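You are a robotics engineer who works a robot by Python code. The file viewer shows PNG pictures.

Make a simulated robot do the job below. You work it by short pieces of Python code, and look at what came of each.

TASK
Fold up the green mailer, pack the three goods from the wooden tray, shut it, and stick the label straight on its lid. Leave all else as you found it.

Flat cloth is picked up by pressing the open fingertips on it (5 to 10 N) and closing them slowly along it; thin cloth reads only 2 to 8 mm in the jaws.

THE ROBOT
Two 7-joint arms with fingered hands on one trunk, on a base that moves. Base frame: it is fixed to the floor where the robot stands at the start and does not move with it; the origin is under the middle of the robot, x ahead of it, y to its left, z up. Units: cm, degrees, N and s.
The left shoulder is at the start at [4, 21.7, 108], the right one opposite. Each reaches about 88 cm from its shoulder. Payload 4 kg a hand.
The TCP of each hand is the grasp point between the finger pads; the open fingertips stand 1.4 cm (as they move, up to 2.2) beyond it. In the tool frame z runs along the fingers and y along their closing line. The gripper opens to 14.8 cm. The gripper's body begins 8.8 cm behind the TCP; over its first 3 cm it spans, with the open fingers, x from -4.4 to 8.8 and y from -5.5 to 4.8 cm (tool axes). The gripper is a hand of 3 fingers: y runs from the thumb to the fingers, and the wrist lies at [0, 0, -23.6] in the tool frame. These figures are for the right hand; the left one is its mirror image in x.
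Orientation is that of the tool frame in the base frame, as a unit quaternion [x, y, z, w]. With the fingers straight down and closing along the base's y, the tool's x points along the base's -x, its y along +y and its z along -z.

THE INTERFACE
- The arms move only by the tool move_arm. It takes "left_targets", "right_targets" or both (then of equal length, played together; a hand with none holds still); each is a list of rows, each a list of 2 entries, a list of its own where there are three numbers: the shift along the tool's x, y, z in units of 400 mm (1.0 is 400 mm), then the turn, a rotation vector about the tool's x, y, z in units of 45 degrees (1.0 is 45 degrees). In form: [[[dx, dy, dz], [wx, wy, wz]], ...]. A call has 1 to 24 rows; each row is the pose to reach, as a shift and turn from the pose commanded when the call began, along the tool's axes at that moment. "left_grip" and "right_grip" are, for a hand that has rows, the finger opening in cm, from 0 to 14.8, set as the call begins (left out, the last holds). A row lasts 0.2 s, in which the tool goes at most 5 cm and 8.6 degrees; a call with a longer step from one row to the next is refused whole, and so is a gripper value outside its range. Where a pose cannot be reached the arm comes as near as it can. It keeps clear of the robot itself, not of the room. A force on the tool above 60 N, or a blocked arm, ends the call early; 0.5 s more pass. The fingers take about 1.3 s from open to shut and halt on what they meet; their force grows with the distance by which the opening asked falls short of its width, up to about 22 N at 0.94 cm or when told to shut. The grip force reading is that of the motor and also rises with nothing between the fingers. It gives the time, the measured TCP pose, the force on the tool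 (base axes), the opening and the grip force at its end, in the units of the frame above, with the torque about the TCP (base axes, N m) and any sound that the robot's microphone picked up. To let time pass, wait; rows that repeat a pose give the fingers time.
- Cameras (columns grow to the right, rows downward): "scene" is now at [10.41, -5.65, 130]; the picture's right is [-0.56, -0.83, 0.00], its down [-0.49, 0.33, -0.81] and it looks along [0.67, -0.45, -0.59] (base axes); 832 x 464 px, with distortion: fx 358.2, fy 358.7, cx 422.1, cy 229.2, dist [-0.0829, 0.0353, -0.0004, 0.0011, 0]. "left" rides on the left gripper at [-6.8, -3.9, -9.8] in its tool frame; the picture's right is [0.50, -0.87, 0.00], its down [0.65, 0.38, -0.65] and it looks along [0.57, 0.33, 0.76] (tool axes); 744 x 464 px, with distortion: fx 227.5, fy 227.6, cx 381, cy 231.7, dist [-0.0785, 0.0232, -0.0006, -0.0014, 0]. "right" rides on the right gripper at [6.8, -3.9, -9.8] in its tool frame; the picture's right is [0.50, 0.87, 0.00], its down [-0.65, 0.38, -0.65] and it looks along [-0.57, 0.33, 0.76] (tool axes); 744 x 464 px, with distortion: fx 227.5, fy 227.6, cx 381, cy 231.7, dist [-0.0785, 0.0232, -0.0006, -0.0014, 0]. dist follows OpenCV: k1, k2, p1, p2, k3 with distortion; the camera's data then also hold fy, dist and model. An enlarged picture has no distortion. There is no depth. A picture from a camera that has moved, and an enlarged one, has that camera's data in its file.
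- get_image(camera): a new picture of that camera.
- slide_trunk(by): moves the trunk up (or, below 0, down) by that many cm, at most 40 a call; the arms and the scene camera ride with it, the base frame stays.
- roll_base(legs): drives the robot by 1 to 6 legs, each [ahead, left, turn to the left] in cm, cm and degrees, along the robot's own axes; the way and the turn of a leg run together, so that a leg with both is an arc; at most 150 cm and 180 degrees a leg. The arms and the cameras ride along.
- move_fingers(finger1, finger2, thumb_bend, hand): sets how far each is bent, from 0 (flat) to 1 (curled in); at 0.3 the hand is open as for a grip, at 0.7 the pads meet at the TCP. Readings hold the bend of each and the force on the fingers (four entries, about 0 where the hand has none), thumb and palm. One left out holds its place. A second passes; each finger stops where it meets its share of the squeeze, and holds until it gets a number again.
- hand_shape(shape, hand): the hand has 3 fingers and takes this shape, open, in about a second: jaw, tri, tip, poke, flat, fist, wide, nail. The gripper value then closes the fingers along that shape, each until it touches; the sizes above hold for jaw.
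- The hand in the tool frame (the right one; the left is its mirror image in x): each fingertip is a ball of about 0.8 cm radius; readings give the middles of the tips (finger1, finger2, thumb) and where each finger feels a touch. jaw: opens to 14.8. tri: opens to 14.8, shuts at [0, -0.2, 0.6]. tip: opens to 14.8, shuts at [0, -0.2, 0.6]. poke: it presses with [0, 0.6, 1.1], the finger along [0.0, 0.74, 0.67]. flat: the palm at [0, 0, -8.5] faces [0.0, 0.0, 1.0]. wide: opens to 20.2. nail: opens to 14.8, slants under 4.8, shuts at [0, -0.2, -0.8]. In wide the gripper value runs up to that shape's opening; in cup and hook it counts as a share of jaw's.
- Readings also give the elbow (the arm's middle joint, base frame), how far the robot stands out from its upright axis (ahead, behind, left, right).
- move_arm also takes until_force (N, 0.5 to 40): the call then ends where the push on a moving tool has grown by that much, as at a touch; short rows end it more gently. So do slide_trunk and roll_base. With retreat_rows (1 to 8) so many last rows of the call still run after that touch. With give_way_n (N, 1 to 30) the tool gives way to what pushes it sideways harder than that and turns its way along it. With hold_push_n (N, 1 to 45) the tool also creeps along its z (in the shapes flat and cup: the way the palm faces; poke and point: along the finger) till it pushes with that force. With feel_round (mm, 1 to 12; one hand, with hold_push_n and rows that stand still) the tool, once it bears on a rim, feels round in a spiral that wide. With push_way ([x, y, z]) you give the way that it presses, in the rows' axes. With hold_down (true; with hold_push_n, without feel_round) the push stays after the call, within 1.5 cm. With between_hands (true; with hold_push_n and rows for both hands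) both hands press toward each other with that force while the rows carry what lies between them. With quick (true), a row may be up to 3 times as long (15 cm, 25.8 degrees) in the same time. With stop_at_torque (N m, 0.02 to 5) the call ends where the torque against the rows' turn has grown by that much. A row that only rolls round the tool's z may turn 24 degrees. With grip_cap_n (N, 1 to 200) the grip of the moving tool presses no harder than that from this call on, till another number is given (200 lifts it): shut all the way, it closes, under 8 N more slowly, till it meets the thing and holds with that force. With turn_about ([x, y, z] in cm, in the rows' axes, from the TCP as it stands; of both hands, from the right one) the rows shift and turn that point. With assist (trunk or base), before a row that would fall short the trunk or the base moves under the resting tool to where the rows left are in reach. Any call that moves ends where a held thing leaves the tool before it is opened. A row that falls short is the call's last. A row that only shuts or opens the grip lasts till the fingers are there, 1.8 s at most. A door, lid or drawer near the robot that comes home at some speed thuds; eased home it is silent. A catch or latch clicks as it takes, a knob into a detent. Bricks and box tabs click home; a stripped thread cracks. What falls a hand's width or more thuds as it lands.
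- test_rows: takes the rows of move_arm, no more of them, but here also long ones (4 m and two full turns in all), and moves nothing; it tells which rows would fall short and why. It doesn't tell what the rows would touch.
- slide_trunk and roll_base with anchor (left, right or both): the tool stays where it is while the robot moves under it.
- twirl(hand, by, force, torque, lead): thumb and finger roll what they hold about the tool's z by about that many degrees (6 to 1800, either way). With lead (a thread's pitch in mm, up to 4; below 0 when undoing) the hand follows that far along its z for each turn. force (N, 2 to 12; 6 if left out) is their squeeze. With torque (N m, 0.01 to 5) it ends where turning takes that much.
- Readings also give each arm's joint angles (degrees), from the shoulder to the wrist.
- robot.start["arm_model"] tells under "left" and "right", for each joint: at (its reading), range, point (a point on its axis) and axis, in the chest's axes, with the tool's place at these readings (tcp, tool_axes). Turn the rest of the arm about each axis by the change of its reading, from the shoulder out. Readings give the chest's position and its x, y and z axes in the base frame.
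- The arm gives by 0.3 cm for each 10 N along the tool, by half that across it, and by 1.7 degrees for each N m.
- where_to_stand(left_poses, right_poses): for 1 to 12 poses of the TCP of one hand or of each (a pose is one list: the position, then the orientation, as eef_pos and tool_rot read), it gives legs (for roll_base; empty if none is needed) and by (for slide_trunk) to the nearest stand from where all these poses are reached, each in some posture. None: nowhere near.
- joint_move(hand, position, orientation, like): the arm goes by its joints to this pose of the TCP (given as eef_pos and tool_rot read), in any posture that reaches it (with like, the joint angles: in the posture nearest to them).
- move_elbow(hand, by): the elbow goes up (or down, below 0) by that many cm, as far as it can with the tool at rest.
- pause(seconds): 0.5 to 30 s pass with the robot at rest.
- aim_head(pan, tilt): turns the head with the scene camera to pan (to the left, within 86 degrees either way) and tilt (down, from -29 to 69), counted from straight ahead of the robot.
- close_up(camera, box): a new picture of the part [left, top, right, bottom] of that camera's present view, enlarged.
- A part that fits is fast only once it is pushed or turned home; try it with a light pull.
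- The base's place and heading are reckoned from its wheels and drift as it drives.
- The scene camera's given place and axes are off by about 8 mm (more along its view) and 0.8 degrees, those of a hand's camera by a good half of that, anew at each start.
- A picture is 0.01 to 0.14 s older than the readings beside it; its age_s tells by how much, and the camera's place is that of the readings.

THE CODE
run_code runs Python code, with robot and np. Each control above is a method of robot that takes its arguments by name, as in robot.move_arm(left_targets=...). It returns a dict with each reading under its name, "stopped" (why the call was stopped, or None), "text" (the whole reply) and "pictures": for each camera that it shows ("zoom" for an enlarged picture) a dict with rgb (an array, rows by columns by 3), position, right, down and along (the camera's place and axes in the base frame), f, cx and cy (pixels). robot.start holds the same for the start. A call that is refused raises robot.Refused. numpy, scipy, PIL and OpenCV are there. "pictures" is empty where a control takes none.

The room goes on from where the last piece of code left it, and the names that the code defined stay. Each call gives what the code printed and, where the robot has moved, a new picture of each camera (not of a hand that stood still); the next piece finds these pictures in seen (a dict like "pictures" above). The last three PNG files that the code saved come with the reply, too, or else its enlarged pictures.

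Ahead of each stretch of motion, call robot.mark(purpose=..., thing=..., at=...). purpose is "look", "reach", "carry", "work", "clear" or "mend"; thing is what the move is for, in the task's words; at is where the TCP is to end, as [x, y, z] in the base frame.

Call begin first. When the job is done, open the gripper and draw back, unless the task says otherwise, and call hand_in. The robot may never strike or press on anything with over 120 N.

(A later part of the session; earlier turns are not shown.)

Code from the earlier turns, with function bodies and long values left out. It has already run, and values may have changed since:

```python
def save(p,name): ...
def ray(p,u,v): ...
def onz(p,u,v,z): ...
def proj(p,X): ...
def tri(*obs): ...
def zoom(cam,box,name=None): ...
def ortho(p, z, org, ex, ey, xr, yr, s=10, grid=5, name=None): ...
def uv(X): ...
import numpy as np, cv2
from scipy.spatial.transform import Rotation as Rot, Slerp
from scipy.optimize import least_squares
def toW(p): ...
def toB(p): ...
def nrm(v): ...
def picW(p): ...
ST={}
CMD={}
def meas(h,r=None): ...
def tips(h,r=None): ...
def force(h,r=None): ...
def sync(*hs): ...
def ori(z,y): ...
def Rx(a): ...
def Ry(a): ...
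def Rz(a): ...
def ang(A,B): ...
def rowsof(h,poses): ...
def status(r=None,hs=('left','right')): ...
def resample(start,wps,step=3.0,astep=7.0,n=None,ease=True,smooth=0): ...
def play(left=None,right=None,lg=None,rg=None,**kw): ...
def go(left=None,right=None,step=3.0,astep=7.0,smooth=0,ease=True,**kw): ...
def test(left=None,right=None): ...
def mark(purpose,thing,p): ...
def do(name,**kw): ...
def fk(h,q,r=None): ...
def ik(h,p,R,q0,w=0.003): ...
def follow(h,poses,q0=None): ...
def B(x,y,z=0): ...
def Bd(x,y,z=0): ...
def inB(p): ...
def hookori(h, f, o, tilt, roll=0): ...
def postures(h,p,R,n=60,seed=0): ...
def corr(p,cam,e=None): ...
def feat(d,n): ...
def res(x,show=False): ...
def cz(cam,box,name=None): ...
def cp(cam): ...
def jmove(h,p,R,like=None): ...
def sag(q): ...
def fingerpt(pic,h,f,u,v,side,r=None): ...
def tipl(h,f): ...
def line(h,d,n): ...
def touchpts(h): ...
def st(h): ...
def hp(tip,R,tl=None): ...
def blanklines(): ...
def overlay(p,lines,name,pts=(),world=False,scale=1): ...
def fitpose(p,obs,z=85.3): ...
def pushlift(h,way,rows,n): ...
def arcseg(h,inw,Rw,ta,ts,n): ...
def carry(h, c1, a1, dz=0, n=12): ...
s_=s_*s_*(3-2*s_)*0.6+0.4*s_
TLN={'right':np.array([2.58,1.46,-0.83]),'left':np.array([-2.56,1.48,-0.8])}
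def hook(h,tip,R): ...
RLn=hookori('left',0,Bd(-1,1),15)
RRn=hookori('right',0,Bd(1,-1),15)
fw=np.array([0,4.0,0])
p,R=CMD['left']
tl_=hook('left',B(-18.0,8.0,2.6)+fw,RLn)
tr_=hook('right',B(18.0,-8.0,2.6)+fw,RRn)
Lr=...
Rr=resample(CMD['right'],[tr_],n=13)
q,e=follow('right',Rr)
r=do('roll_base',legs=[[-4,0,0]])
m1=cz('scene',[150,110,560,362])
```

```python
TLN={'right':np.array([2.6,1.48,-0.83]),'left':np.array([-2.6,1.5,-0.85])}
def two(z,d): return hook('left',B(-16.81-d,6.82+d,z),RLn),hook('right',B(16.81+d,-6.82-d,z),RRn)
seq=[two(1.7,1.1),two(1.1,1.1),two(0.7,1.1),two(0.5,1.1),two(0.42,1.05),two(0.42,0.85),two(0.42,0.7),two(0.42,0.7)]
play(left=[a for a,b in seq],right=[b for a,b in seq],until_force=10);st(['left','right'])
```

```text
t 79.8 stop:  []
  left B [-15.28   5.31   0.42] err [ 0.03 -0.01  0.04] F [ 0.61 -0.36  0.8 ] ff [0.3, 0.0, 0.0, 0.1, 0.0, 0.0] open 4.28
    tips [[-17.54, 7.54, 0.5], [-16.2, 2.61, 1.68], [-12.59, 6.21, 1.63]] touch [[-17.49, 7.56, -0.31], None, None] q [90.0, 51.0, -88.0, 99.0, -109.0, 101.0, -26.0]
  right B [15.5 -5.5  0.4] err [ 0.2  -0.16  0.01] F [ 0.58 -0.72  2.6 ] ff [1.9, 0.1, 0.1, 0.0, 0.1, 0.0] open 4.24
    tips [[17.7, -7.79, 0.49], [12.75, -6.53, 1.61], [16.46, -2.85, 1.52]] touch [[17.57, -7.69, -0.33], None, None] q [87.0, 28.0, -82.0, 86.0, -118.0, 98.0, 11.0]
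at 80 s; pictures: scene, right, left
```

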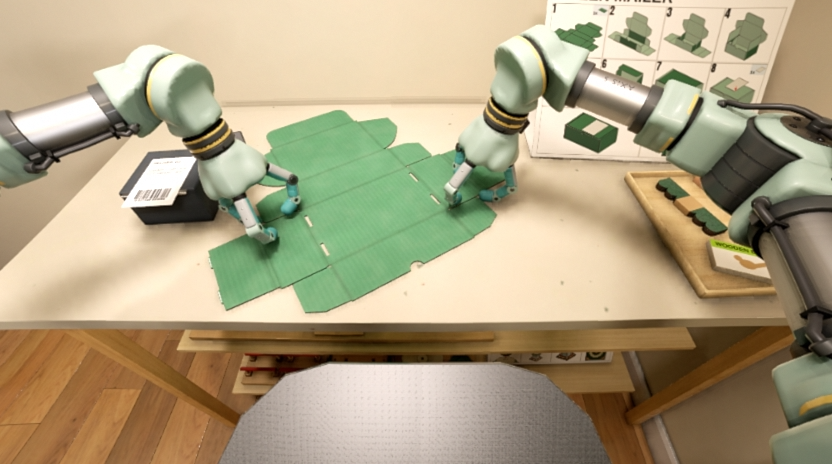

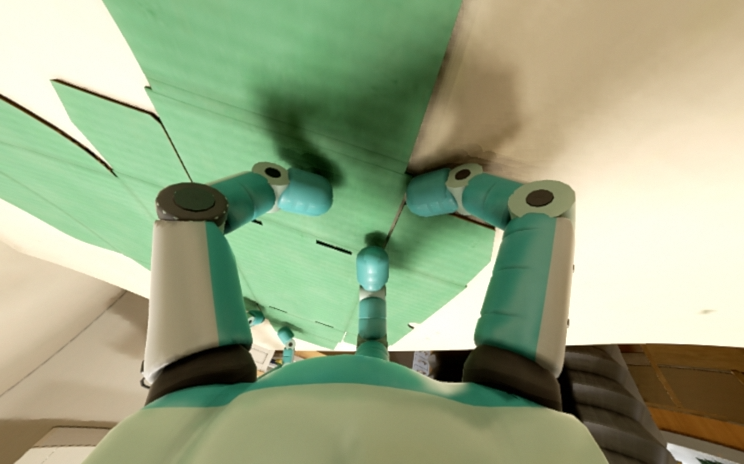

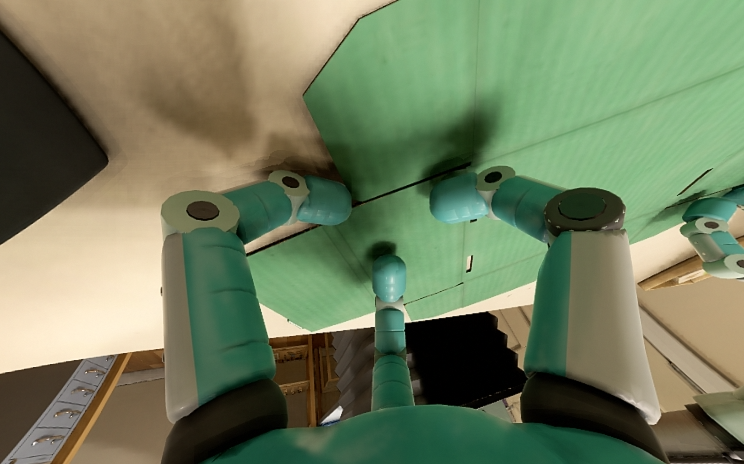

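```python
Lr=carry('left',(-0.4,48.5),0,dz=-0.08,n=14);Rr=carry('right',(-0.4,48.5),0,dz=0,n=14)
print(test(left=Lr,right=Rr).split('\n')[0])
mark('work','green mailer',Rr[-1][0])
play(left=Lr,right=Rr)
BX={'c':np.array([-0.4,48.5,85.3]),'a':0}
st(['left','right'])
m1=cz('scene',[210,90,620,342]);overlay(m1,blanklines(),'m1o.png',scale=1.5)
```

```text
every row is in reach
t 83.8 stop:  []
  left B [-15.3    5.34   0.48] err [0.01 0.02 0.18] F [-0.68  0.27  1.5 ] ff [1.5, 0.0, 0.1, 0.0, 0.1, 0.0] open 4.28
    tips [[-17.48, 7.54, 0.58], [-16.22, 2.64, 1.74], [-12.61, 6.23, 1.69]] touch [[-17.23, 7.49, -0.3], None, None] q [94.0, 26.0, -96.0, 66.0, -105.0, 108.0, -71.0]
  right B [15.59 -5.5   0.55] err [ 0.29 -0.16  0.16] F [ 0.2  -0.02  3.8 ] ff [3.4, 0.0, 0.0, 0.0, 0.0, 0.0] open 4.21
    tips [[17.81, -7.69, 0.54], [12.84, -6.55, 1.75], [16.53, -2.86, 1.69]] touch [[17.69, -7.67, -0.26], None, None] q [83.0, 44.0, -78.0, 120.0, -131.0, 103.0, 57.0]
at 84 s; pictures: scene, right, left, m1o.png
```

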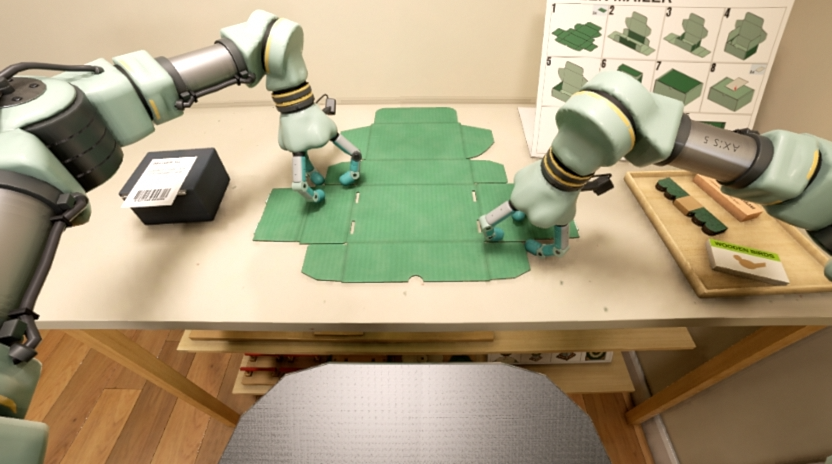

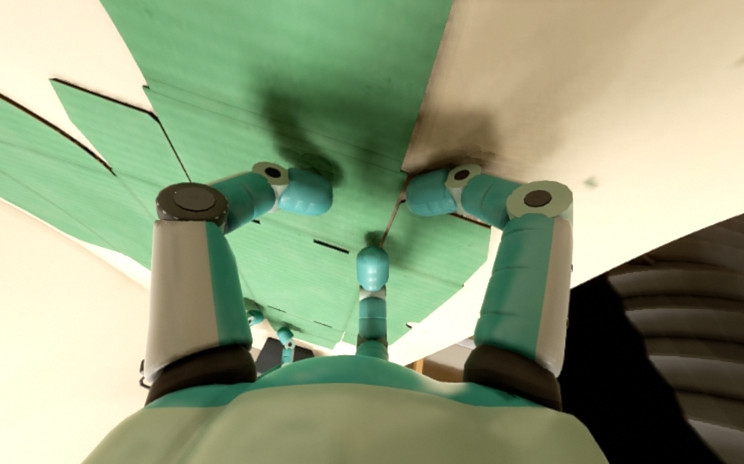

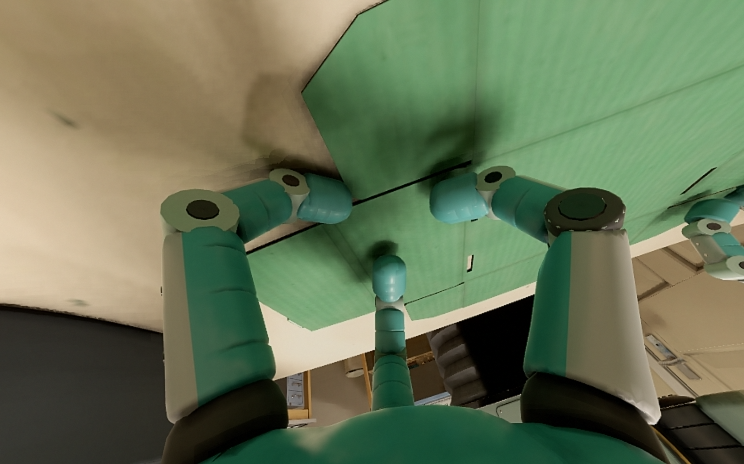

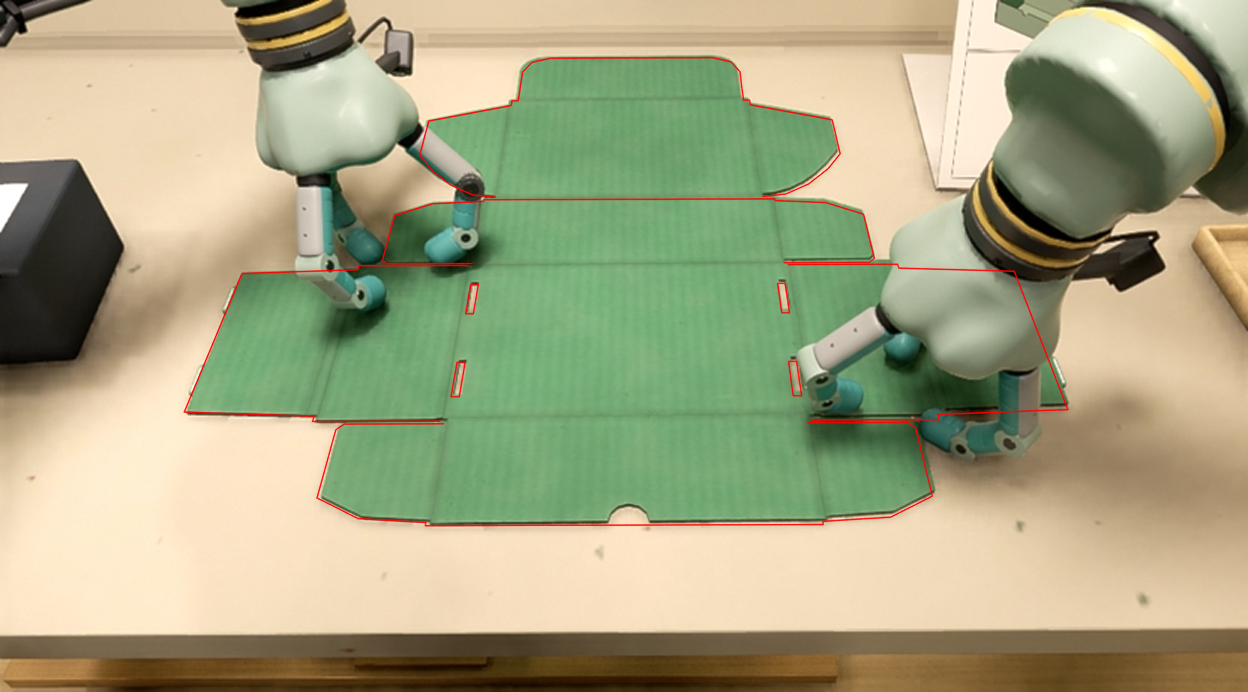

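```python
mark('carry','green mailer',CMD['right'][0]-[0,15.9,0])
old={h:meas(h) for h in CMD};oc=dict(CMD)
r=do('roll_base',legs=[[-15.9,0,0]]);print(r['robot x, y, heading'],toW(r['robot x, y, heading'][:2]+[0]))
sync()
d=meas('left')[0]-old['left'][0];print(d,meas('right')[0]-old['right'][0])
BX={'c':np.array([-0.45+d[0],48.6+d[1],85.3]),'a':0.3}
st(['left','right'])
m1=cz('scene',[210,90,620,342],'m1.png');overlay(m1,blanklines(),'m1o.png',scale=1.5)
```

```text
[2.73, -61.89, 5.7] [  0.43 -20.1    0.  ]
[ -0.11 -16.18  -0.01] [ -0.07 -16.16  -0.19]
t 85.8 stop:  []
  left B [-15.22   5.32   0.47] err [0. 0. 0.] F [-1.16 -0.48  1.7 ] ff [3.1, 0.0, 0.0, 0.0, 0.1, 0.0] open 4.29
    tips [[-17.36, 7.37, 0.56], [-16.15, 2.63, 1.74], [-12.53, 6.21, 1.68]] touch [[-17.22, 7.43, -0.29], None, None] q [94.0, 26.0, -96.0, 65.0, -105.0, 108.0, -71.0]
  right B [15.65 -5.67  0.36] err [0. 0. 0.] F [-0.34 -1.27 -0.4 ] ff [0.8, 0.0, 0.0, 0.0, 0.0, 0.1] open 4.21
    tips [[17.81, -7.77, 0.56], [12.9, -6.71, 1.57], [16.61, -3.02, 1.49]] touch [[17.05, -7.68, -0.02], None, None] q [82.0, 44.0, -78.0, 120.0, -131.0, 103.0, 57.0]
at 86 s; pictures: scene, right, left, m1.png, m1o.png
```

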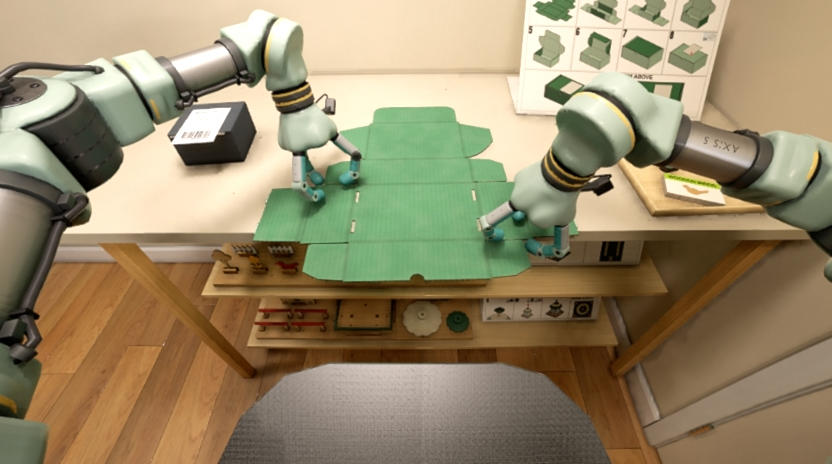

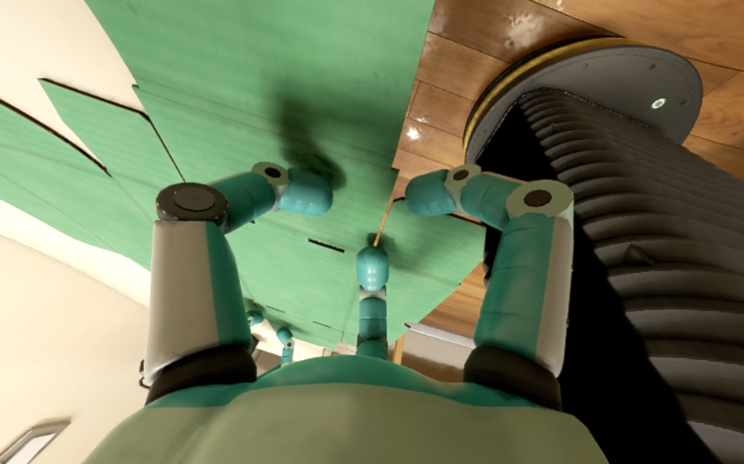

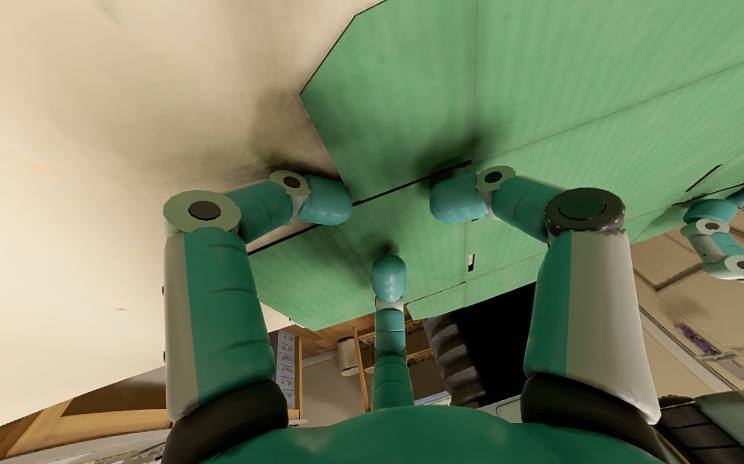

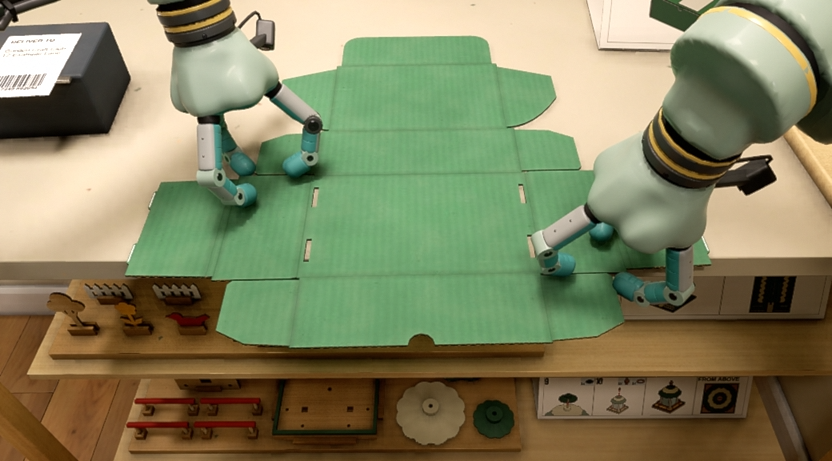

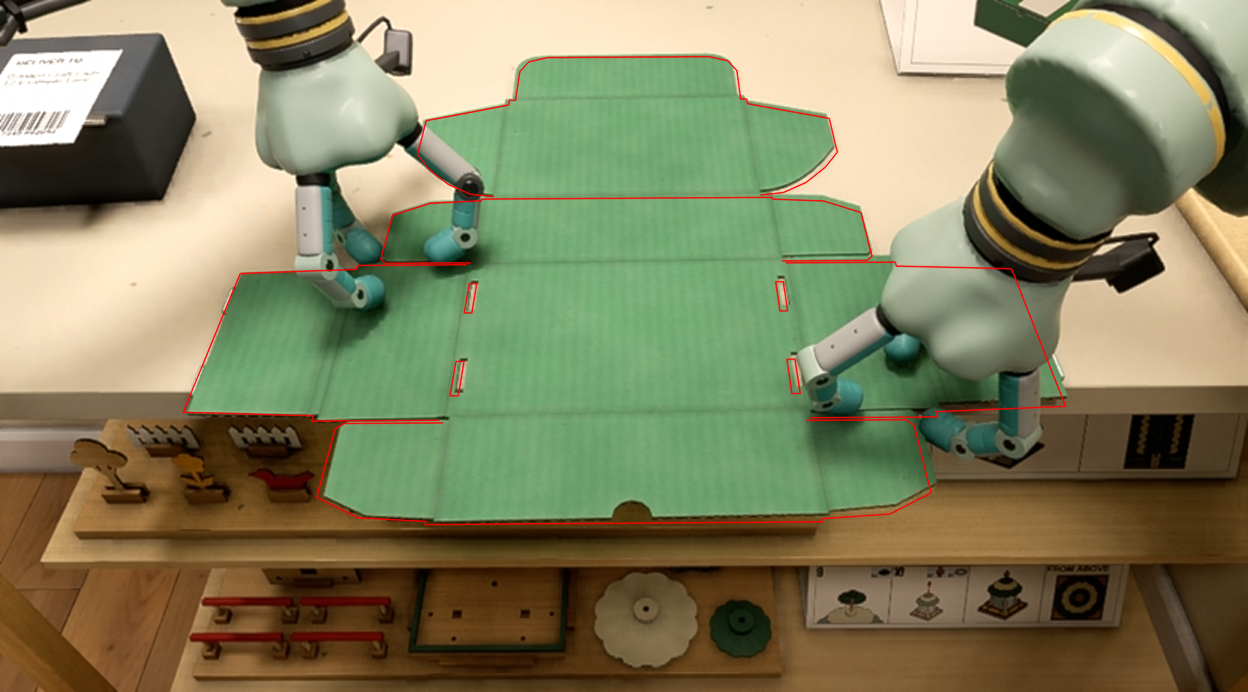

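```python
BX=fitpose(m1,[((-10.22,-3.54),(307.5,250)),((-10.22,3.54),(316,197)),((10.22,3.54),(521,194)),((-26.03,-6.08),(125,275)),((-26.03,6.08),(160,182)),((16.15,24.2),(551,76)),((-16.81,-12.21),(216,331))])
print('edge',inB(onz(m1,60,261,84.97)),inB(onz(m1,780,257,84.97)))
def tiltL(t,yaw=0): return Rz(yaw)@ori(Bd(0,np.sin(np.radians(t)),-np.cos(np.radians(t))),Bd(0,-1,0))
MID=np.array([0,2.15,0.6])
def hold(x,y,z,t): R=tiltL(t);return (B(x,y,z)-R@MID,R)
TL8=np.array([4.15,2.4,0.6])
def oh(a): return Bd(np.cos(np.radians(a)),np.sin(np.radians(a)))
RW0=hookori('right',0,oh(-12),60)
def wing(x,y,z,R=None): R=RW0 if R is None else R; return (B(x,y,z)-R@TL8,R)
pl,Rl=CMD['left'];pr,Rr_=CMD['right']
Lr=resample(CMD['left'],[(pl+Bd(-0.3,0.3,2.5),Rl),hold(-4,-8.5,4,35),hold(-4,-8.5,2.0,35)],n=18,smooth=1)
Rr=resample(CMD['right'],[(pr+Bd(0.6,-0.3,3.5),Rr_),wing(21,14,5.5),wing(19.5,16.2,1.6)],n=18,smooth=2)
print(test(left=Lr,right=Rr))
q,e=follow('left',Lr);print(q,e,fk('left',q)[2][[3,5]]);ql=q
q,e=follow('right',Rr);print(q,e,fk('right',q)[2][[3,5]])
def lidpose(th,r=10.4,x=11,off=0.85,roll=None):
    t=np.radians(th);rho=np.clip((th-10)*0.8,0,88) if roll is None else roll
    c=np.array([x,6.7+r*np.cos(t)+(off+0.3)*np.sin(t),r*np.sin(t)-(off+0.3)*np.cos(t)])
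    Q=Rot.from_rotvec(Bd(1,0)*np.radians(rho)).as_matrix()
    return wing(*c,R=Q@RW0)
q,e=follow('right',[wing(11,17.2,1.2)],q);print(q,e)
for th in range(20,131,15):
    q,e=follow('right',[lidpose(th)],q);print(th,q.round(),round(e,2),fk('right',q)[2][[3,5]].round().tolist())
print(follow('left',resample(Lr[-1],[hold(-4,-1.2,0.9,50)]),ql))
```

```text
pose [-0.34 32.72] 1.1011525899494932 res [[-0.0, -0.05], [-0.09, -0.01], [0.08, 0.03], [-0.02, 0.01], [0.09, -0.04], [-0.03, 0.0], [-0.05, 0.06]]
edge [-32.61  -4.02  -0.33] [32.78 -5.03 -0.33]
every row is in reach
left fingertips at the last pose, as now bent (base frame): [[45.7, -50.2, 88.8], [46.3, -55.3, 88.8], [49.6, -52.3, 91.4]]
right fingertips at the last pose, as now bent (base frame): [[73.7, -73.2, 89.4], [71.3, -70.7, 93.1], [76.4, -71.1, 93.1]]
[  94.73   18.99  -93.42  130.51 -163.    123.05   68.37] 0.0010361253561814664 [[-30.85  19.35 110.25]
 [ -3.94  12.04 108.33]]
[ 80.06  23.85 -59.84  26.14 -88.6   99.55 -53.15] 0.002067826026831417 [[ 33.92  18.03 103.17]
 [ 37.03  45.79 103.13]]
[ 77.91  18.62 -57.76  33.38 -89.05  88.98 -40.88] 0.002725310229861437
20 [ 73.  25. -54.  51. -90.  80. -34.] 0.0 [[35.0, 17.0, 99.0], [29.0, 44.0, 103.0]]
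35 [ 68.  31. -50.  69. -92.  69. -30.] 0.0 [[38.0, 15.0, 97.0], [29.0, 40.0, 104.0]]
50 [ 62.  35. -46.  83. -95.  60. -28.] 0.0 [[41.0, 12.0, 95.0], [29.0, 36.0, 104.0]]
65 [ 56.  39. -42.  95. -97.  52. -28.] 0.0 [[43.0, 10.0, 93.0], [29.0, 31.0, 103.0]]
80 [ 48.  42. -38. 105. -99.  43. -32.] 0.0 [[44.0, 7.0, 90.0], [29.0, 27.0, 101.0]]
95 [ 40.  43. -34. 112. -97.  34. -41.] 0.0 [[45.0, 4.0, 88.0], [29.0, 24.0, 98.0]]
110 [ 30.  42. -29. 116. -90.  30. -61.] 0.0 [[45.0, 0.0, 84.0], [29.0, 21.0, 94.0]]
125 [ 21.  38. -22. 118. -83.  31. -80.] 0.0 [[43.0, -3.0, 81.0], [29.0, 19.0, 91.0]]
(array([ 113.79,    9.91, -126.15,  125.84, -163.  ,   93.04,  102.84]), np.float64(0.004626863257115642))
at 86 s; pictures: scene
```

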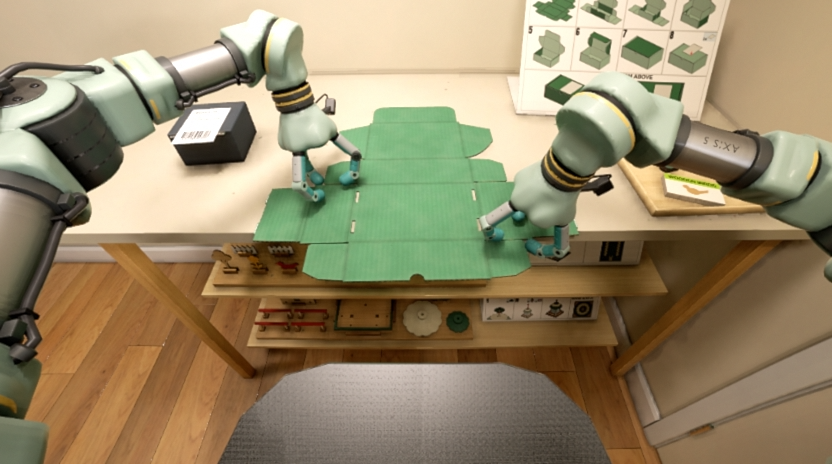

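```python
print(test(left=Lr[::2]+[Lr[-1]]+resample(Lr[-1],[hold(-4,-1.2,0.9,50)],n=4)).split('\n')[0])
Lr=resample(CMD['left'],[(pl+Bd(-0.3,0.3,2.5),Rl),hold(-4,-8.5,4.2,32),hold(-4,-8.5,2.2,32)],n=18,smooth=1)
mark('reach','back wall and lid of the green mailer',wing(11,17.2,1.0)[0])
play(left=Lr[:2],right=Rr[:2])
play(left=Lr[2:],right=Rr[2:],lg=7.0,rg=8.0);st(['left','right']);print(ST['r']['left_fingertips'],ST['r']['right_fingertips'],toW(ST['r']['left_elbow']),toW(ST['r']['right_elbow']))
m1=cz('scene',[210,70,620,342],'m1.png');overlay(m1,blanklines(),'m1o.png',scale=1.5)
```

```text
every row is in reach
t 92.2 stop:  []
  left B [-4.06 -7.14  3.81] err [-0.06 -0.15 -0.04] F [-0.58  0.17  0.6 ] ff [0.0, 0.0, 0.1, 0.0, 0.0, 0.0] open 7.01
    tips [[-7.78, -8.7, 2.26], [-0.41, -8.65, 2.26], [-4.06, -3.27, 5.74]] touch [None, None, None] q [99.0, 20.0, -96.0, 130.0, -153.0, 115.0, 73.0]
  right B [17.48 16.47  6.18] err [-0.18 -0.13  0.13] F [0.  0.  0.1] ff [0.1, 0.1, 0.1, 0.0, 0.1, 0.0] open 7.99
    tips [[19.29, 16.11, 1.72], [14.91, 12.7, 7.83], [16.69, 20.9, 7.95]] touch [None, None, None] q [79.0, 26.0, -60.0, 33.0, -87.0, 96.0, -48.0]
[[-3.71, 2.16, 0.5], [3.66, 2.08, 0.51], [-0.02, -4.31, 0.41]] [[4.15, 2.37, 0.63], [-4.1, 2.5, 0.68], [0.03, -4.81, 0.59]] [-30.91  19.09 112.93] [ 35.74  17.18 102.81]
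at 92 s; pictures: scene, right, left, m1.png, m1o.png
```

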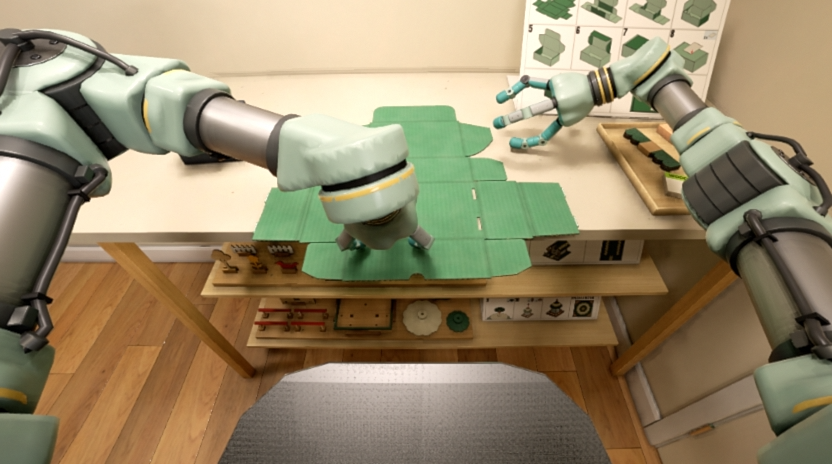

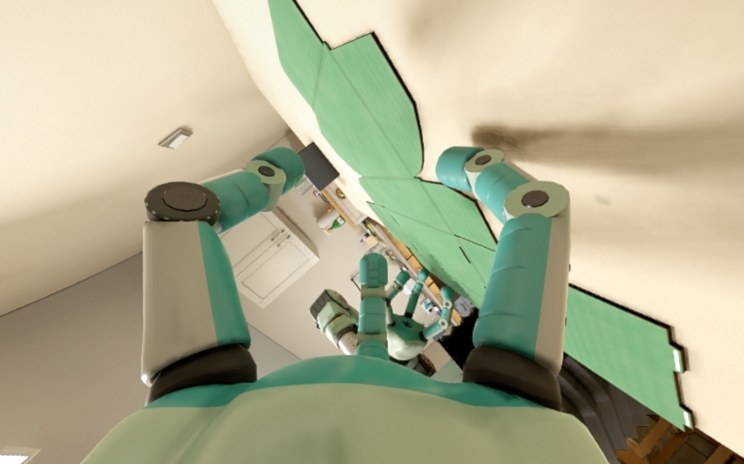

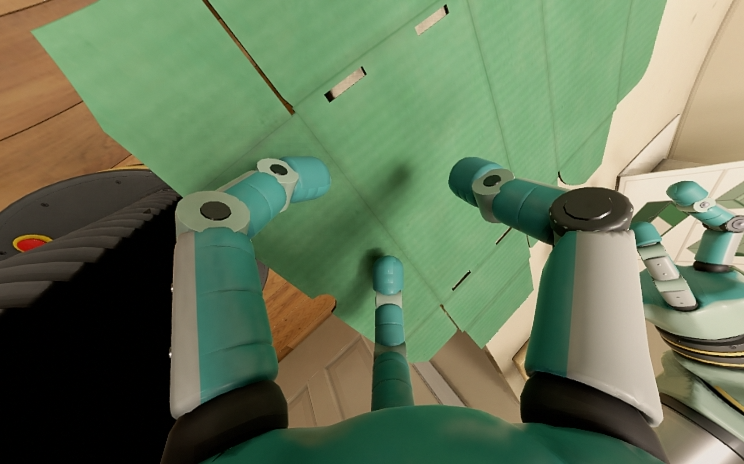

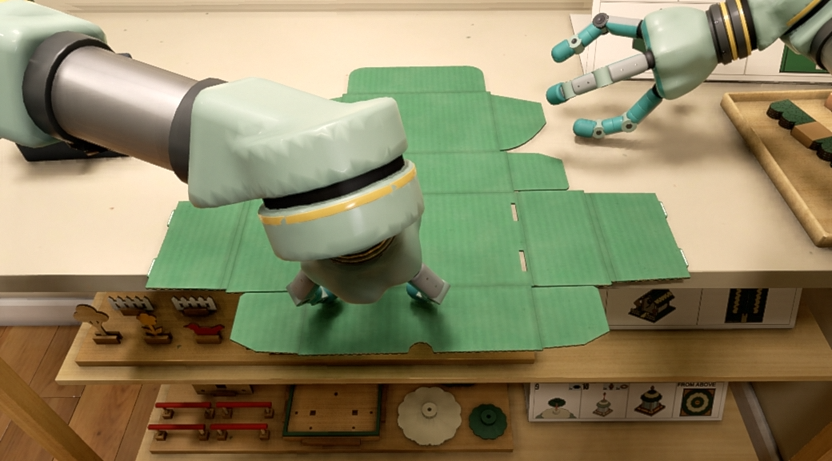

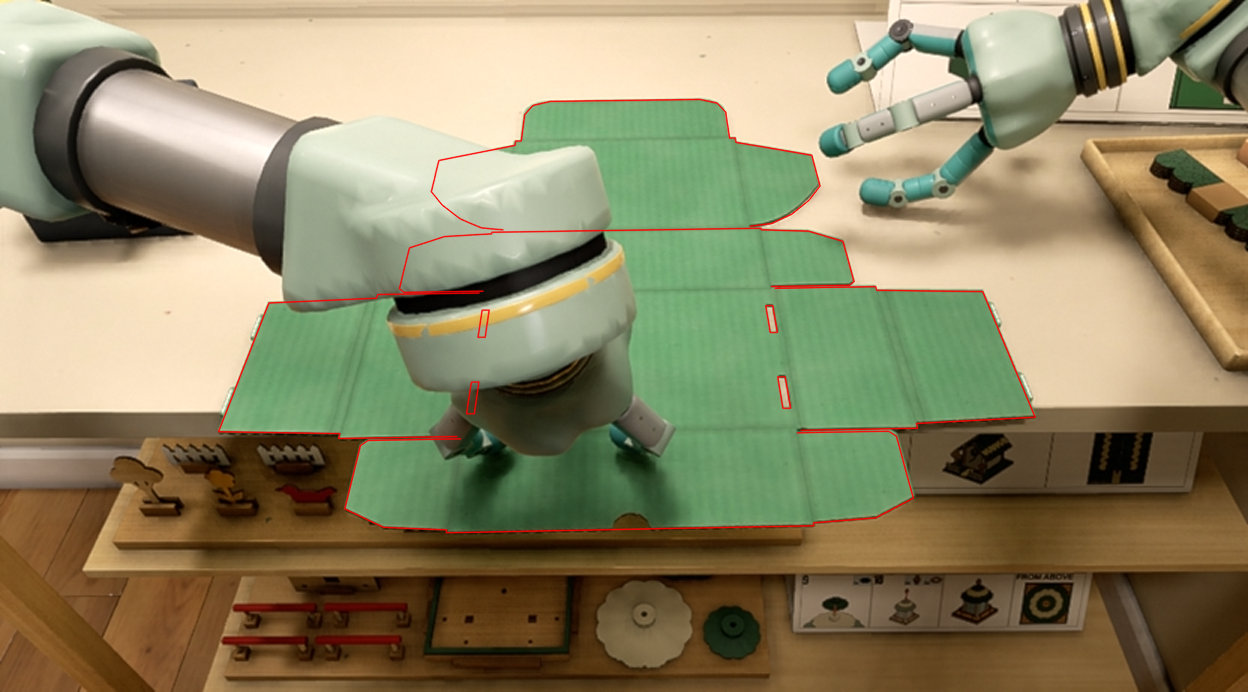

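```python
mark('work','back wall and lid of the green mailer',CMD['left'][0]-[0,0,2.5])
p,R=CMD['left']
play(left=[(p+[0,0,-z],R) for z in (0.6,1.1,1.4,1.65,1.9,2.1,2.3,2.45,2.5)],until_force=14);st(['left'])
m2=cz('right',[200,0,560,300],'m2.png')
m1=cz('scene',[330,70,620,300],'m1.png')
```

```text
t 94.7 stop:  []
  left B [-4.02 -7.01  1.4 ] err [-0.02 -0.01  0.05] F [-0.1   0.01  2.  ] ff [0.0, 2.1, 0.0, 0.0, 0.0, 0.1] open 6.95
    tips [[-7.86, -8.68, -0.08], [-0.32, -8.55, 0.01], [-4.02, -3.13, 3.33]] touch [None, [-0.53, -8.39, -1.12], None] q [98.0, 19.0, -100.0, 130.0, -155.0, 112.0, 77.0]
at 95 s; pictures: scene, left, m2.png, m1.png
```

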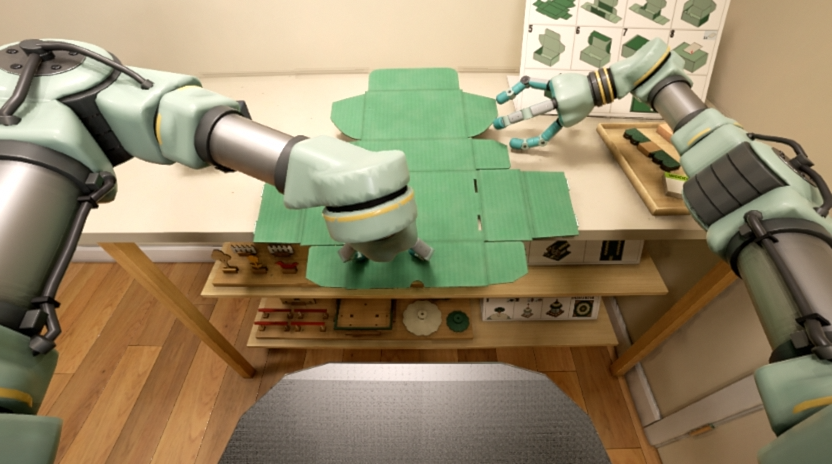

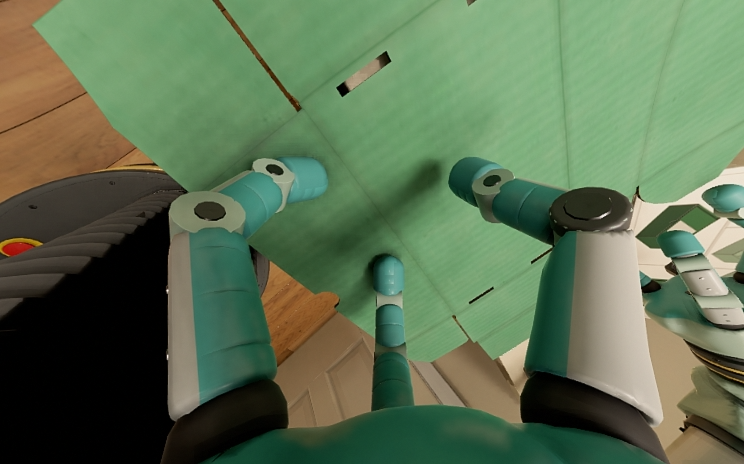

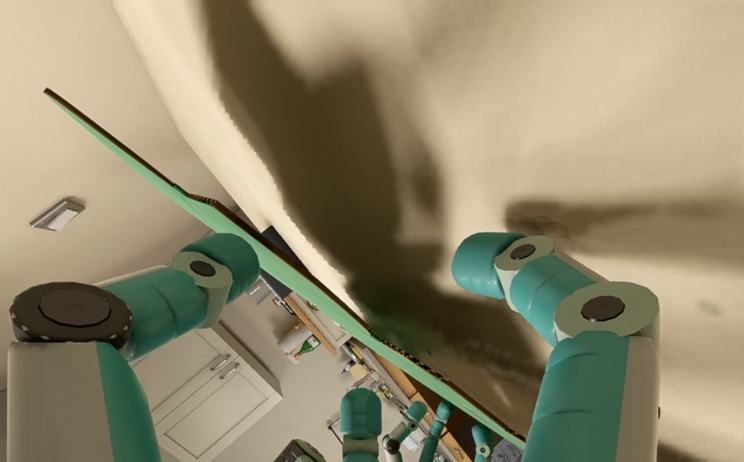

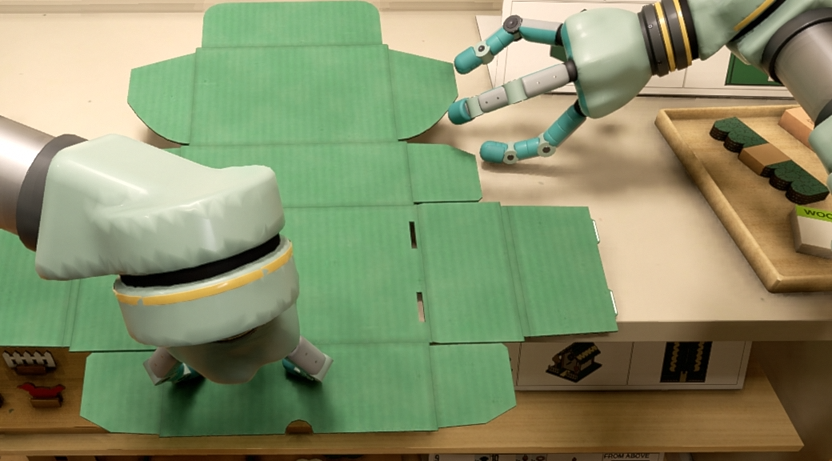

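```python
model=r'''
TH=0.28
def _rot(P,c,ax,a): return (P-c)@Rot.from_rotvec(np.array(ax,float)*np.radians(a)).as_matrix().T+c
def chain(name):
    h=-TH/2
    F=[('F',(0,-6.7,h),(-1,0,0))];Bk=[('B',(0,6.7,h),(1,0,0))];Ld=[('lid',(0,14.1,h),(1,0,0))]+Bk
    if name=='base':return []
    if name=='F':return F
    if name=='B':return Bk
    if name=='lid':return Ld
    if name=='tuck':return [('tuck',(0,27.1,h),(1,0,0))]+Ld
    s={'L':-1,'R':1}[name[-1]];k=name[:-1];S=name[-1];ax=(0,-s,0)
    if k=='eF':return [(name,(s*10.55,0,h),ax)]+F
    if k=='eB':return [(name,(s*10.55,0,h),ax)]+Bk
    if k=='w':return [(name,(s*9.72,0,h),ax)]+Ld
    s0=[('s'+S,(s*10.85,0,h),ax)];s1=[('a'+S,(s*18.2,0,h),ax)]+s0;s2=[('b'+S,(s*18.85,0,h),ax)]+s1
    return {'s':s0,'a':s1,'b':s2}[k]
def fold(name,pts,A,z=0):
    P=np.array([[p[0],p[1],p[2] if len(p)>2 else z] for p in pts],float)
    for n,c,ax in chain(name): P=_rot(P,np.array(c),ax,A.get(n,0))
    if A.get('tilt',0): P=_rot(P,np.array([0,A.get('ty',-4.5),-TH]),(1,0,0),A['tilt'])
    return P
def mir(P): return P+[(-x,y) for x,y in P[::-1]]
PAN={'base':mir([(10.85,-6.7),(10.85,6.7)]),'F':mir([(0,-13.0),(0.8,-13.3),(1.1,-14.02),(10.6,-14.02),(10.6,-6.7)]),'B':mir([(10.6,6.7),(10.6,14.1)]),'lid':mir([(9.72,14.1),(9.72,27.1)]),
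'tuck':mir([(9.25,27.1),(9.25,31.5),(8.6,33.1),(7,33.8)])}
for s,S in((-1,'L'),(1,'R')):
    ear=[(10.55,7.02),(16.4,7.02),(16.81,7.43),(16.81,12.21),(14.3,13.56),(10.55,13.82)]
    PAN['eF'+S]=[(s*x,-y) for x,y in ear];PAN['eB'+S]=[(s*x,y) for x,y in ear]
    PAN['w'+S]=[(s*x,y) for x,y in[(9.72,14.3),(11.5,14.6),(13.3,15.8),(15,17.7),(16.15,19.6),(16.15,24.2),(9.72,26.4)]]
    PAN['s'+S]=[(s*x,y) for x,y in[(10.85,-6.82),(18.25,-6.82),(18.25,6.82),(10.85,6.82)]]
    PAN['a'+S]=[(s*x,y) for x,y in[(18.2,-6.42),(18.85,-6.4),(18.85,6.4),(18.2,6.42)]]
    PAN['b'+S]=[(s*x,y) for x,y in[(18.85,-6.4),(26.03,-6.08),(26.03,-4.9),(26.4,-4.7),(26.4,-2.4),(26.03,-2.2),(26.03,2.2),(26.4,2.4),(26.4,4.7),(26.03,4.9),(26.03,6.08),(18.85,6.4)]]
def boxlines(A,z=0,only=None):
    L=[fold(n,P+[P[0]],A,z) for n,P in PAN.items() if only is None or n in only]
    for sx in(-1,1):
        for sy in(-1,1): L.append(fold('base',[(sx*a,sy*b) for a,b in[(9.97,2.14),(10.47,2.14),(10.47,4.94),(9.97,4.94),(9.97,2.14)]],A))
    return L
def fitbox(obs,A,free,pose=True,show=True):
    # obs: (picture, panel, point on the flat blank, pixel)
    global BX
    c0=BX['c'].copy();a0=BX['a']
    def f(x):
        AA=dict(A);AA.update(zip(free,x[3:]));o=[]
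        for p,n,pt,uv_ in obs:
            X=np.array([x[0],x[1],85.3])+Rz(x[2])@fold(n,[pt],AA)[0];d=np.linalg.norm(X-p['position'])
            o+=list((proj(p,X)[0]-uv_)*d/p['f'])
        w=0.01 if pose else 30
        return np.r_[o,w*(x[:3]-[c0[0],c0[1],a0]),0.0005*(x[3:]-[A.get(k,0) for k in free])]
    s=least_squares(f,np.r_[c0[:2],a0,[A.get(k,0) for k in free]])
    A.update(zip(free,[round(float(v),1) for v in s.x[3:]]));BX={'c':np.array([s.x[0],s.x[1],85.3]),'a':s.x[2]}
    if show: print('pose',s.x[:3],{k:A[k] for k in free},'res',np.round(np.linalg.norm(s.fun[:2*len(obs)].reshape(-1,2),axis=1),2))
    return A
'''
open('model.py','w').write(model);exec(model)
A={'tilt':14,'ty':-4.5}
fitbox([(m1,'base',(10.22,3.54),(412.5,234)),(m1,'base',(10.22,-3.54),(420.5,306)),(m1,'bR',(26.03,-6.08),(618,330)),(m1,'bR',(26.03,6.08),(589,207)),(m1,'wR',(16.15,24.2),(453,63)),(m1,'wL',(-16.15,24.2),(131,69)),(m1,'eBR',(16.81,12.21),(476,155)),(m1,'eFR',(16.81,-12.21),(515,405))],A,['tilt','B','F'])
print(fold('wR',[(14,17),(16.15,20),(16.15,24.2)],A),fold('eBR',[(16.81,12.2)],A));st('right')
overlay(m2,boxlines(A),'m2o.png')
```

```text
pose [-0.22 32.84  1.37] {'tilt': 16.0, 'B': -2.5, 'F': -2.2} res [0.09 0.08 0.07 0.12 0.07 0.11 0.06 0.08]
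[[14.   16.21  5.48]
 [16.15 19.13  6.18]
 [16.15 23.21  7.16]] [[16.81 11.54  4.36]]
t 94.7 stop:  []
  right B [17.46 16.23  6.14] err [-0.15 -0.17  0.09] F [ 0.37 -0.25  0.6 ] ff [0.0, 0.0, 0.1, 0.1, 0.0, 0.1] open 7.99
    tips [[19.27, 15.87, 1.68], [14.87, 12.48, 7.79], [16.69, 20.67, 7.91]] touch [None, None, None] q [79.0, 27.0, -60.0, 34.0, -87.0, 96.0, -48.0]
at 95 s; pictures: m2o.png
```

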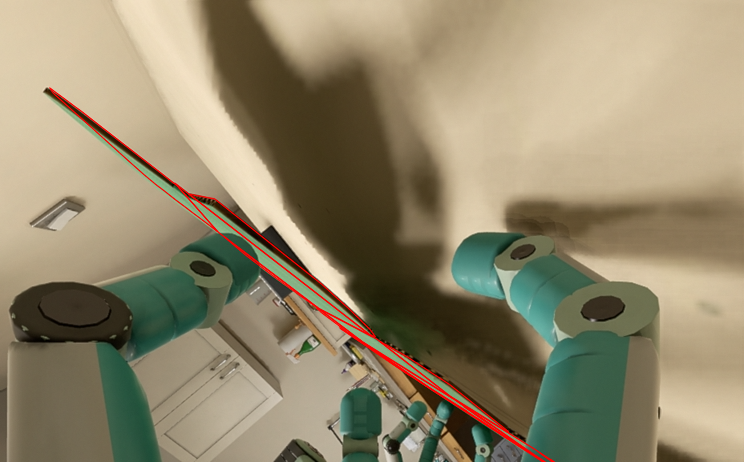

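```python
mark('reach','back wall and lid of the green mailer',wing(10.5,17,3)[0])
go(right=[wing(18,16.2,2.7),wing(10.5,17.2,3.0)],step=1.8,smooth=1,until_force=None) if 0 else go(right=[wing(18,16.2,2.7),wing(10.5,17.2,3.0)],step=1.8,smooth=1)
st('right')
p,R=CMD['left']
Lr=[(p+[0,0,z],R) for z in (0.2,0.5,0.8,1.2,1.8)]+resample((p+[0,0,1.8],R),[hold(-4,-6,4.3,42),hold(-4,-1.6,4.0,53)],n=6,smooth=1)
Rr=[wing(10.5,17.2,z) for z in (3.0,3.0,2.8,2.5,2.1,1.7,1.4,1.2)]
mark('work','back wall and lid of the green mailer',hold(-4,-1,0.9,53)[0])
play(left=Lr,right=Rr);st(['left','right'])
r=do('move_fingers',finger1=0.39,finger2=0.39,thumb_bend=0.86,hand='left');st('left');print(r['left_fingertips'],r['left_bend'])
m1=cz('scene',[230,70,620,320],'m1.png')
```

```text
t 97.1 stop:  []
  right B [ 8.43 17.71  7.52] err [-0.24  0.11  0.07] F [0.61 0.83 0.4 ] ff [0.0, 0.0, 0.0, 0.0, 0.1, 0.0] open 7.99
    tips [[10.23, 17.34, 3.07], [5.83, 13.96, 9.17], [7.66, 22.16, 9.29]] touch [None, None, None] q [79.0, 20.0, -60.0, 38.0, -88.0, 87.0, -36.0]
t 100.6 stop:  []
  left B [-3.91 -0.75  6.14] err [0.09 0.04 0.06] F [0.29 0.67 0.  ] ff [0.1, 0.1, 0.1, 0.0, 0.1, 0.1] open 7.0
    tips [[-7.61, -1.67, 4.14], [-0.3, -1.66, 4.13], [-3.91, 2.17, 9.34]] touch [None, None, None] q [117.0, 10.0, -123.0, 129.0, -164.0, 99.0, 101.0]
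  right B [ 8.53 17.59  5.64] err [-0.13 -0.02 -0.01] F [0.37 0.56 0.3 ] ff [0.4, 0.0, 0.0, 0.0, 0.1, 0.1] open 8.09
    tips [[10.35, 17.23, 1.19], [5.95, 13.82, 7.28], [7.74, 22.03, 7.41]] touch [[14.12, 16.57, 2.62], None, None] q [78.0, 20.0, -60.0, 37.0, -87.0, 86.0, -38.0]
t 102.0 stop:  []
  left B [-3.91 -0.75  6.13] err [0.09 0.04 0.05] F [-0.22  0.63  0.1 ] ff [0.0, 0.0, 0.1, 0.0, 0.0, 0.0] open 4.72
    tips [[-9.62, -2.21, 3.16], [1.63, -2.29, 3.12], [-3.92, -2.27, 5.89]] touch [None, None, None] q [117.0, 10.0, -123.0, 129.0, -164.0, 99.0, 101.0]
[[-5.69, 3.28, 0.63], [5.56, 3.3, 0.56], [-0.01, 1.11, -1.07]] [0.39, 0.39, 0.8]
at 102 s; pictures: scene, right, left, m1.png
```

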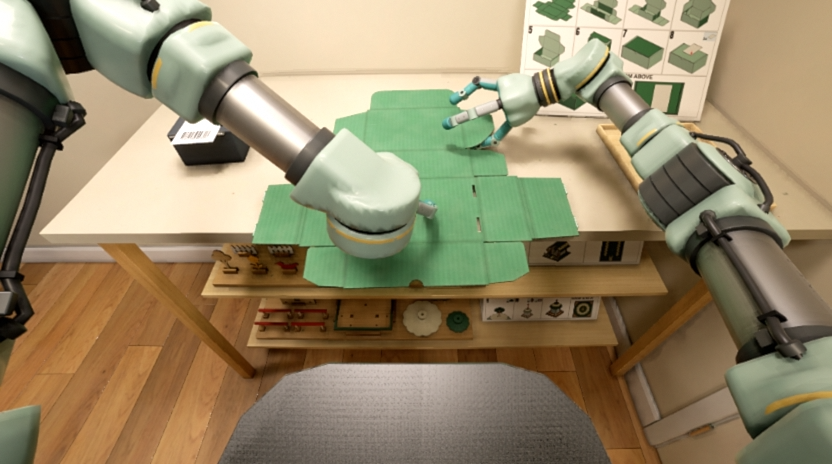

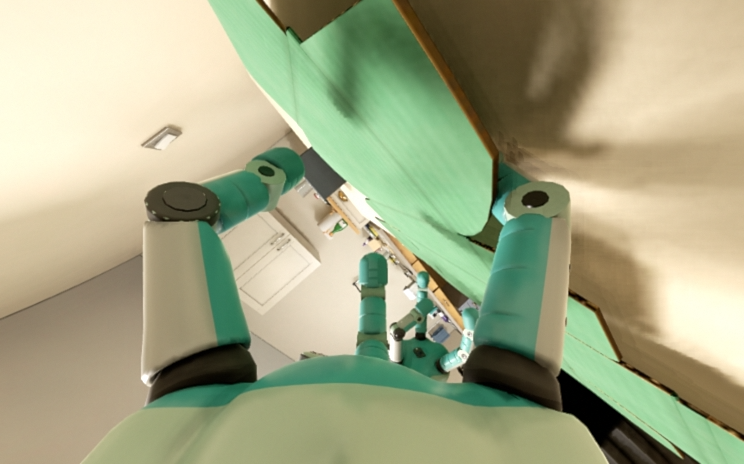

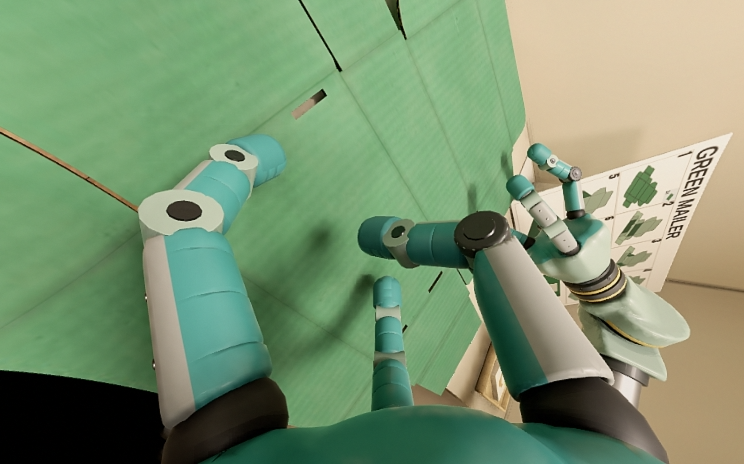

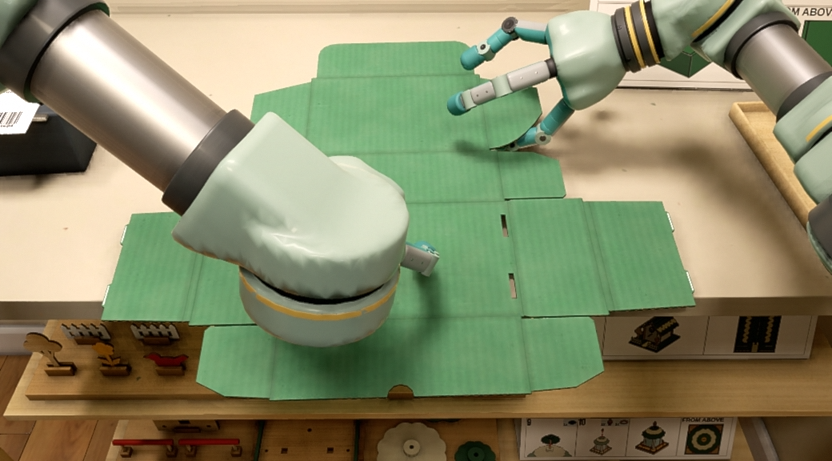

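```python
p,R=CMD['left']
play(left=[(p+Bd(0,0.7,-0.3),R),(p+Bd(0,1.4,-0.8),R),(p+Bd(0,1.6,-1.3),R),(p+Bd(0,1.6,-1.7),R),(p+Bd(0,1.6,-2.1),R)],until_force=15);st('left')
def press(h,n,way=(0,0,-1),rows=5,hold=True):
    return play(**{h:[CMD[h]]*rows},hold_push_n=n,push_way=[float(v) for v in CMD[h][1].T@nrm(way)],hold_down=hold)
press('left',20,rows=6);st(['left','right'])
m1=cz('scene',[230,70,620,320],'m1.png')
```

```text
t 103.8 stop:  []
  left B [-4.06  0.8   4.03] err [-0.06 -0.01  0.05] F [0.16 0.48 3.8 ] ff [1.7, 2.3, 0.1, 0.0, 0.1, 0.0] open 4.87
    tips [[-9.6, -0.54, 1.13], [1.69, -0.71, 1.32], [-4.05, -1.84, 3.83]] touch [[-9.77, -0.31, 0.28], [1.65, -0.34, 0.21], None] q [117.0, 8.0, -129.0, 126.0, -164.0, 93.0, 106.0]
t 105.6 stop:  []
  left B [-3.91  0.52  3.62] err [0. 0. 0.] F [-0.37 -5.2  22.7 ] ff [11.4, 11.2, 0.0, 0.0, 0.1, 0.0] open 5.04
    tips [[-9.72, -0.68, 0.94], [1.68, -0.62, 0.99], [-3.88, -2.4, 3.57]] touch [[-9.8, -0.35, 0.06], [1.67, -0.27, -0.11], None] q [117.0, 7.0, -131.0, 126.0, -164.0, 91.0, 109.0]
  right B [ 8.61 17.58  5.7 ] err [-0.05 -0.03  0.05] F [-0.07  1.02 -2.3 ] ff [2.2, 0.0, 0.0, 0.0, 0.1, 0.0] open 8.02
    tips [[10.45, 17.28, 1.3], [6.03, 13.82, 7.35], [7.85, 22.01, 7.49]] touch [[13.79, 16.46, 2.34], None, None] q [78.0, 19.0, -60.0, 36.0, -87.0, 87.0, -39.0]
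at 106 s; pictures: scene, left, m1.png
```

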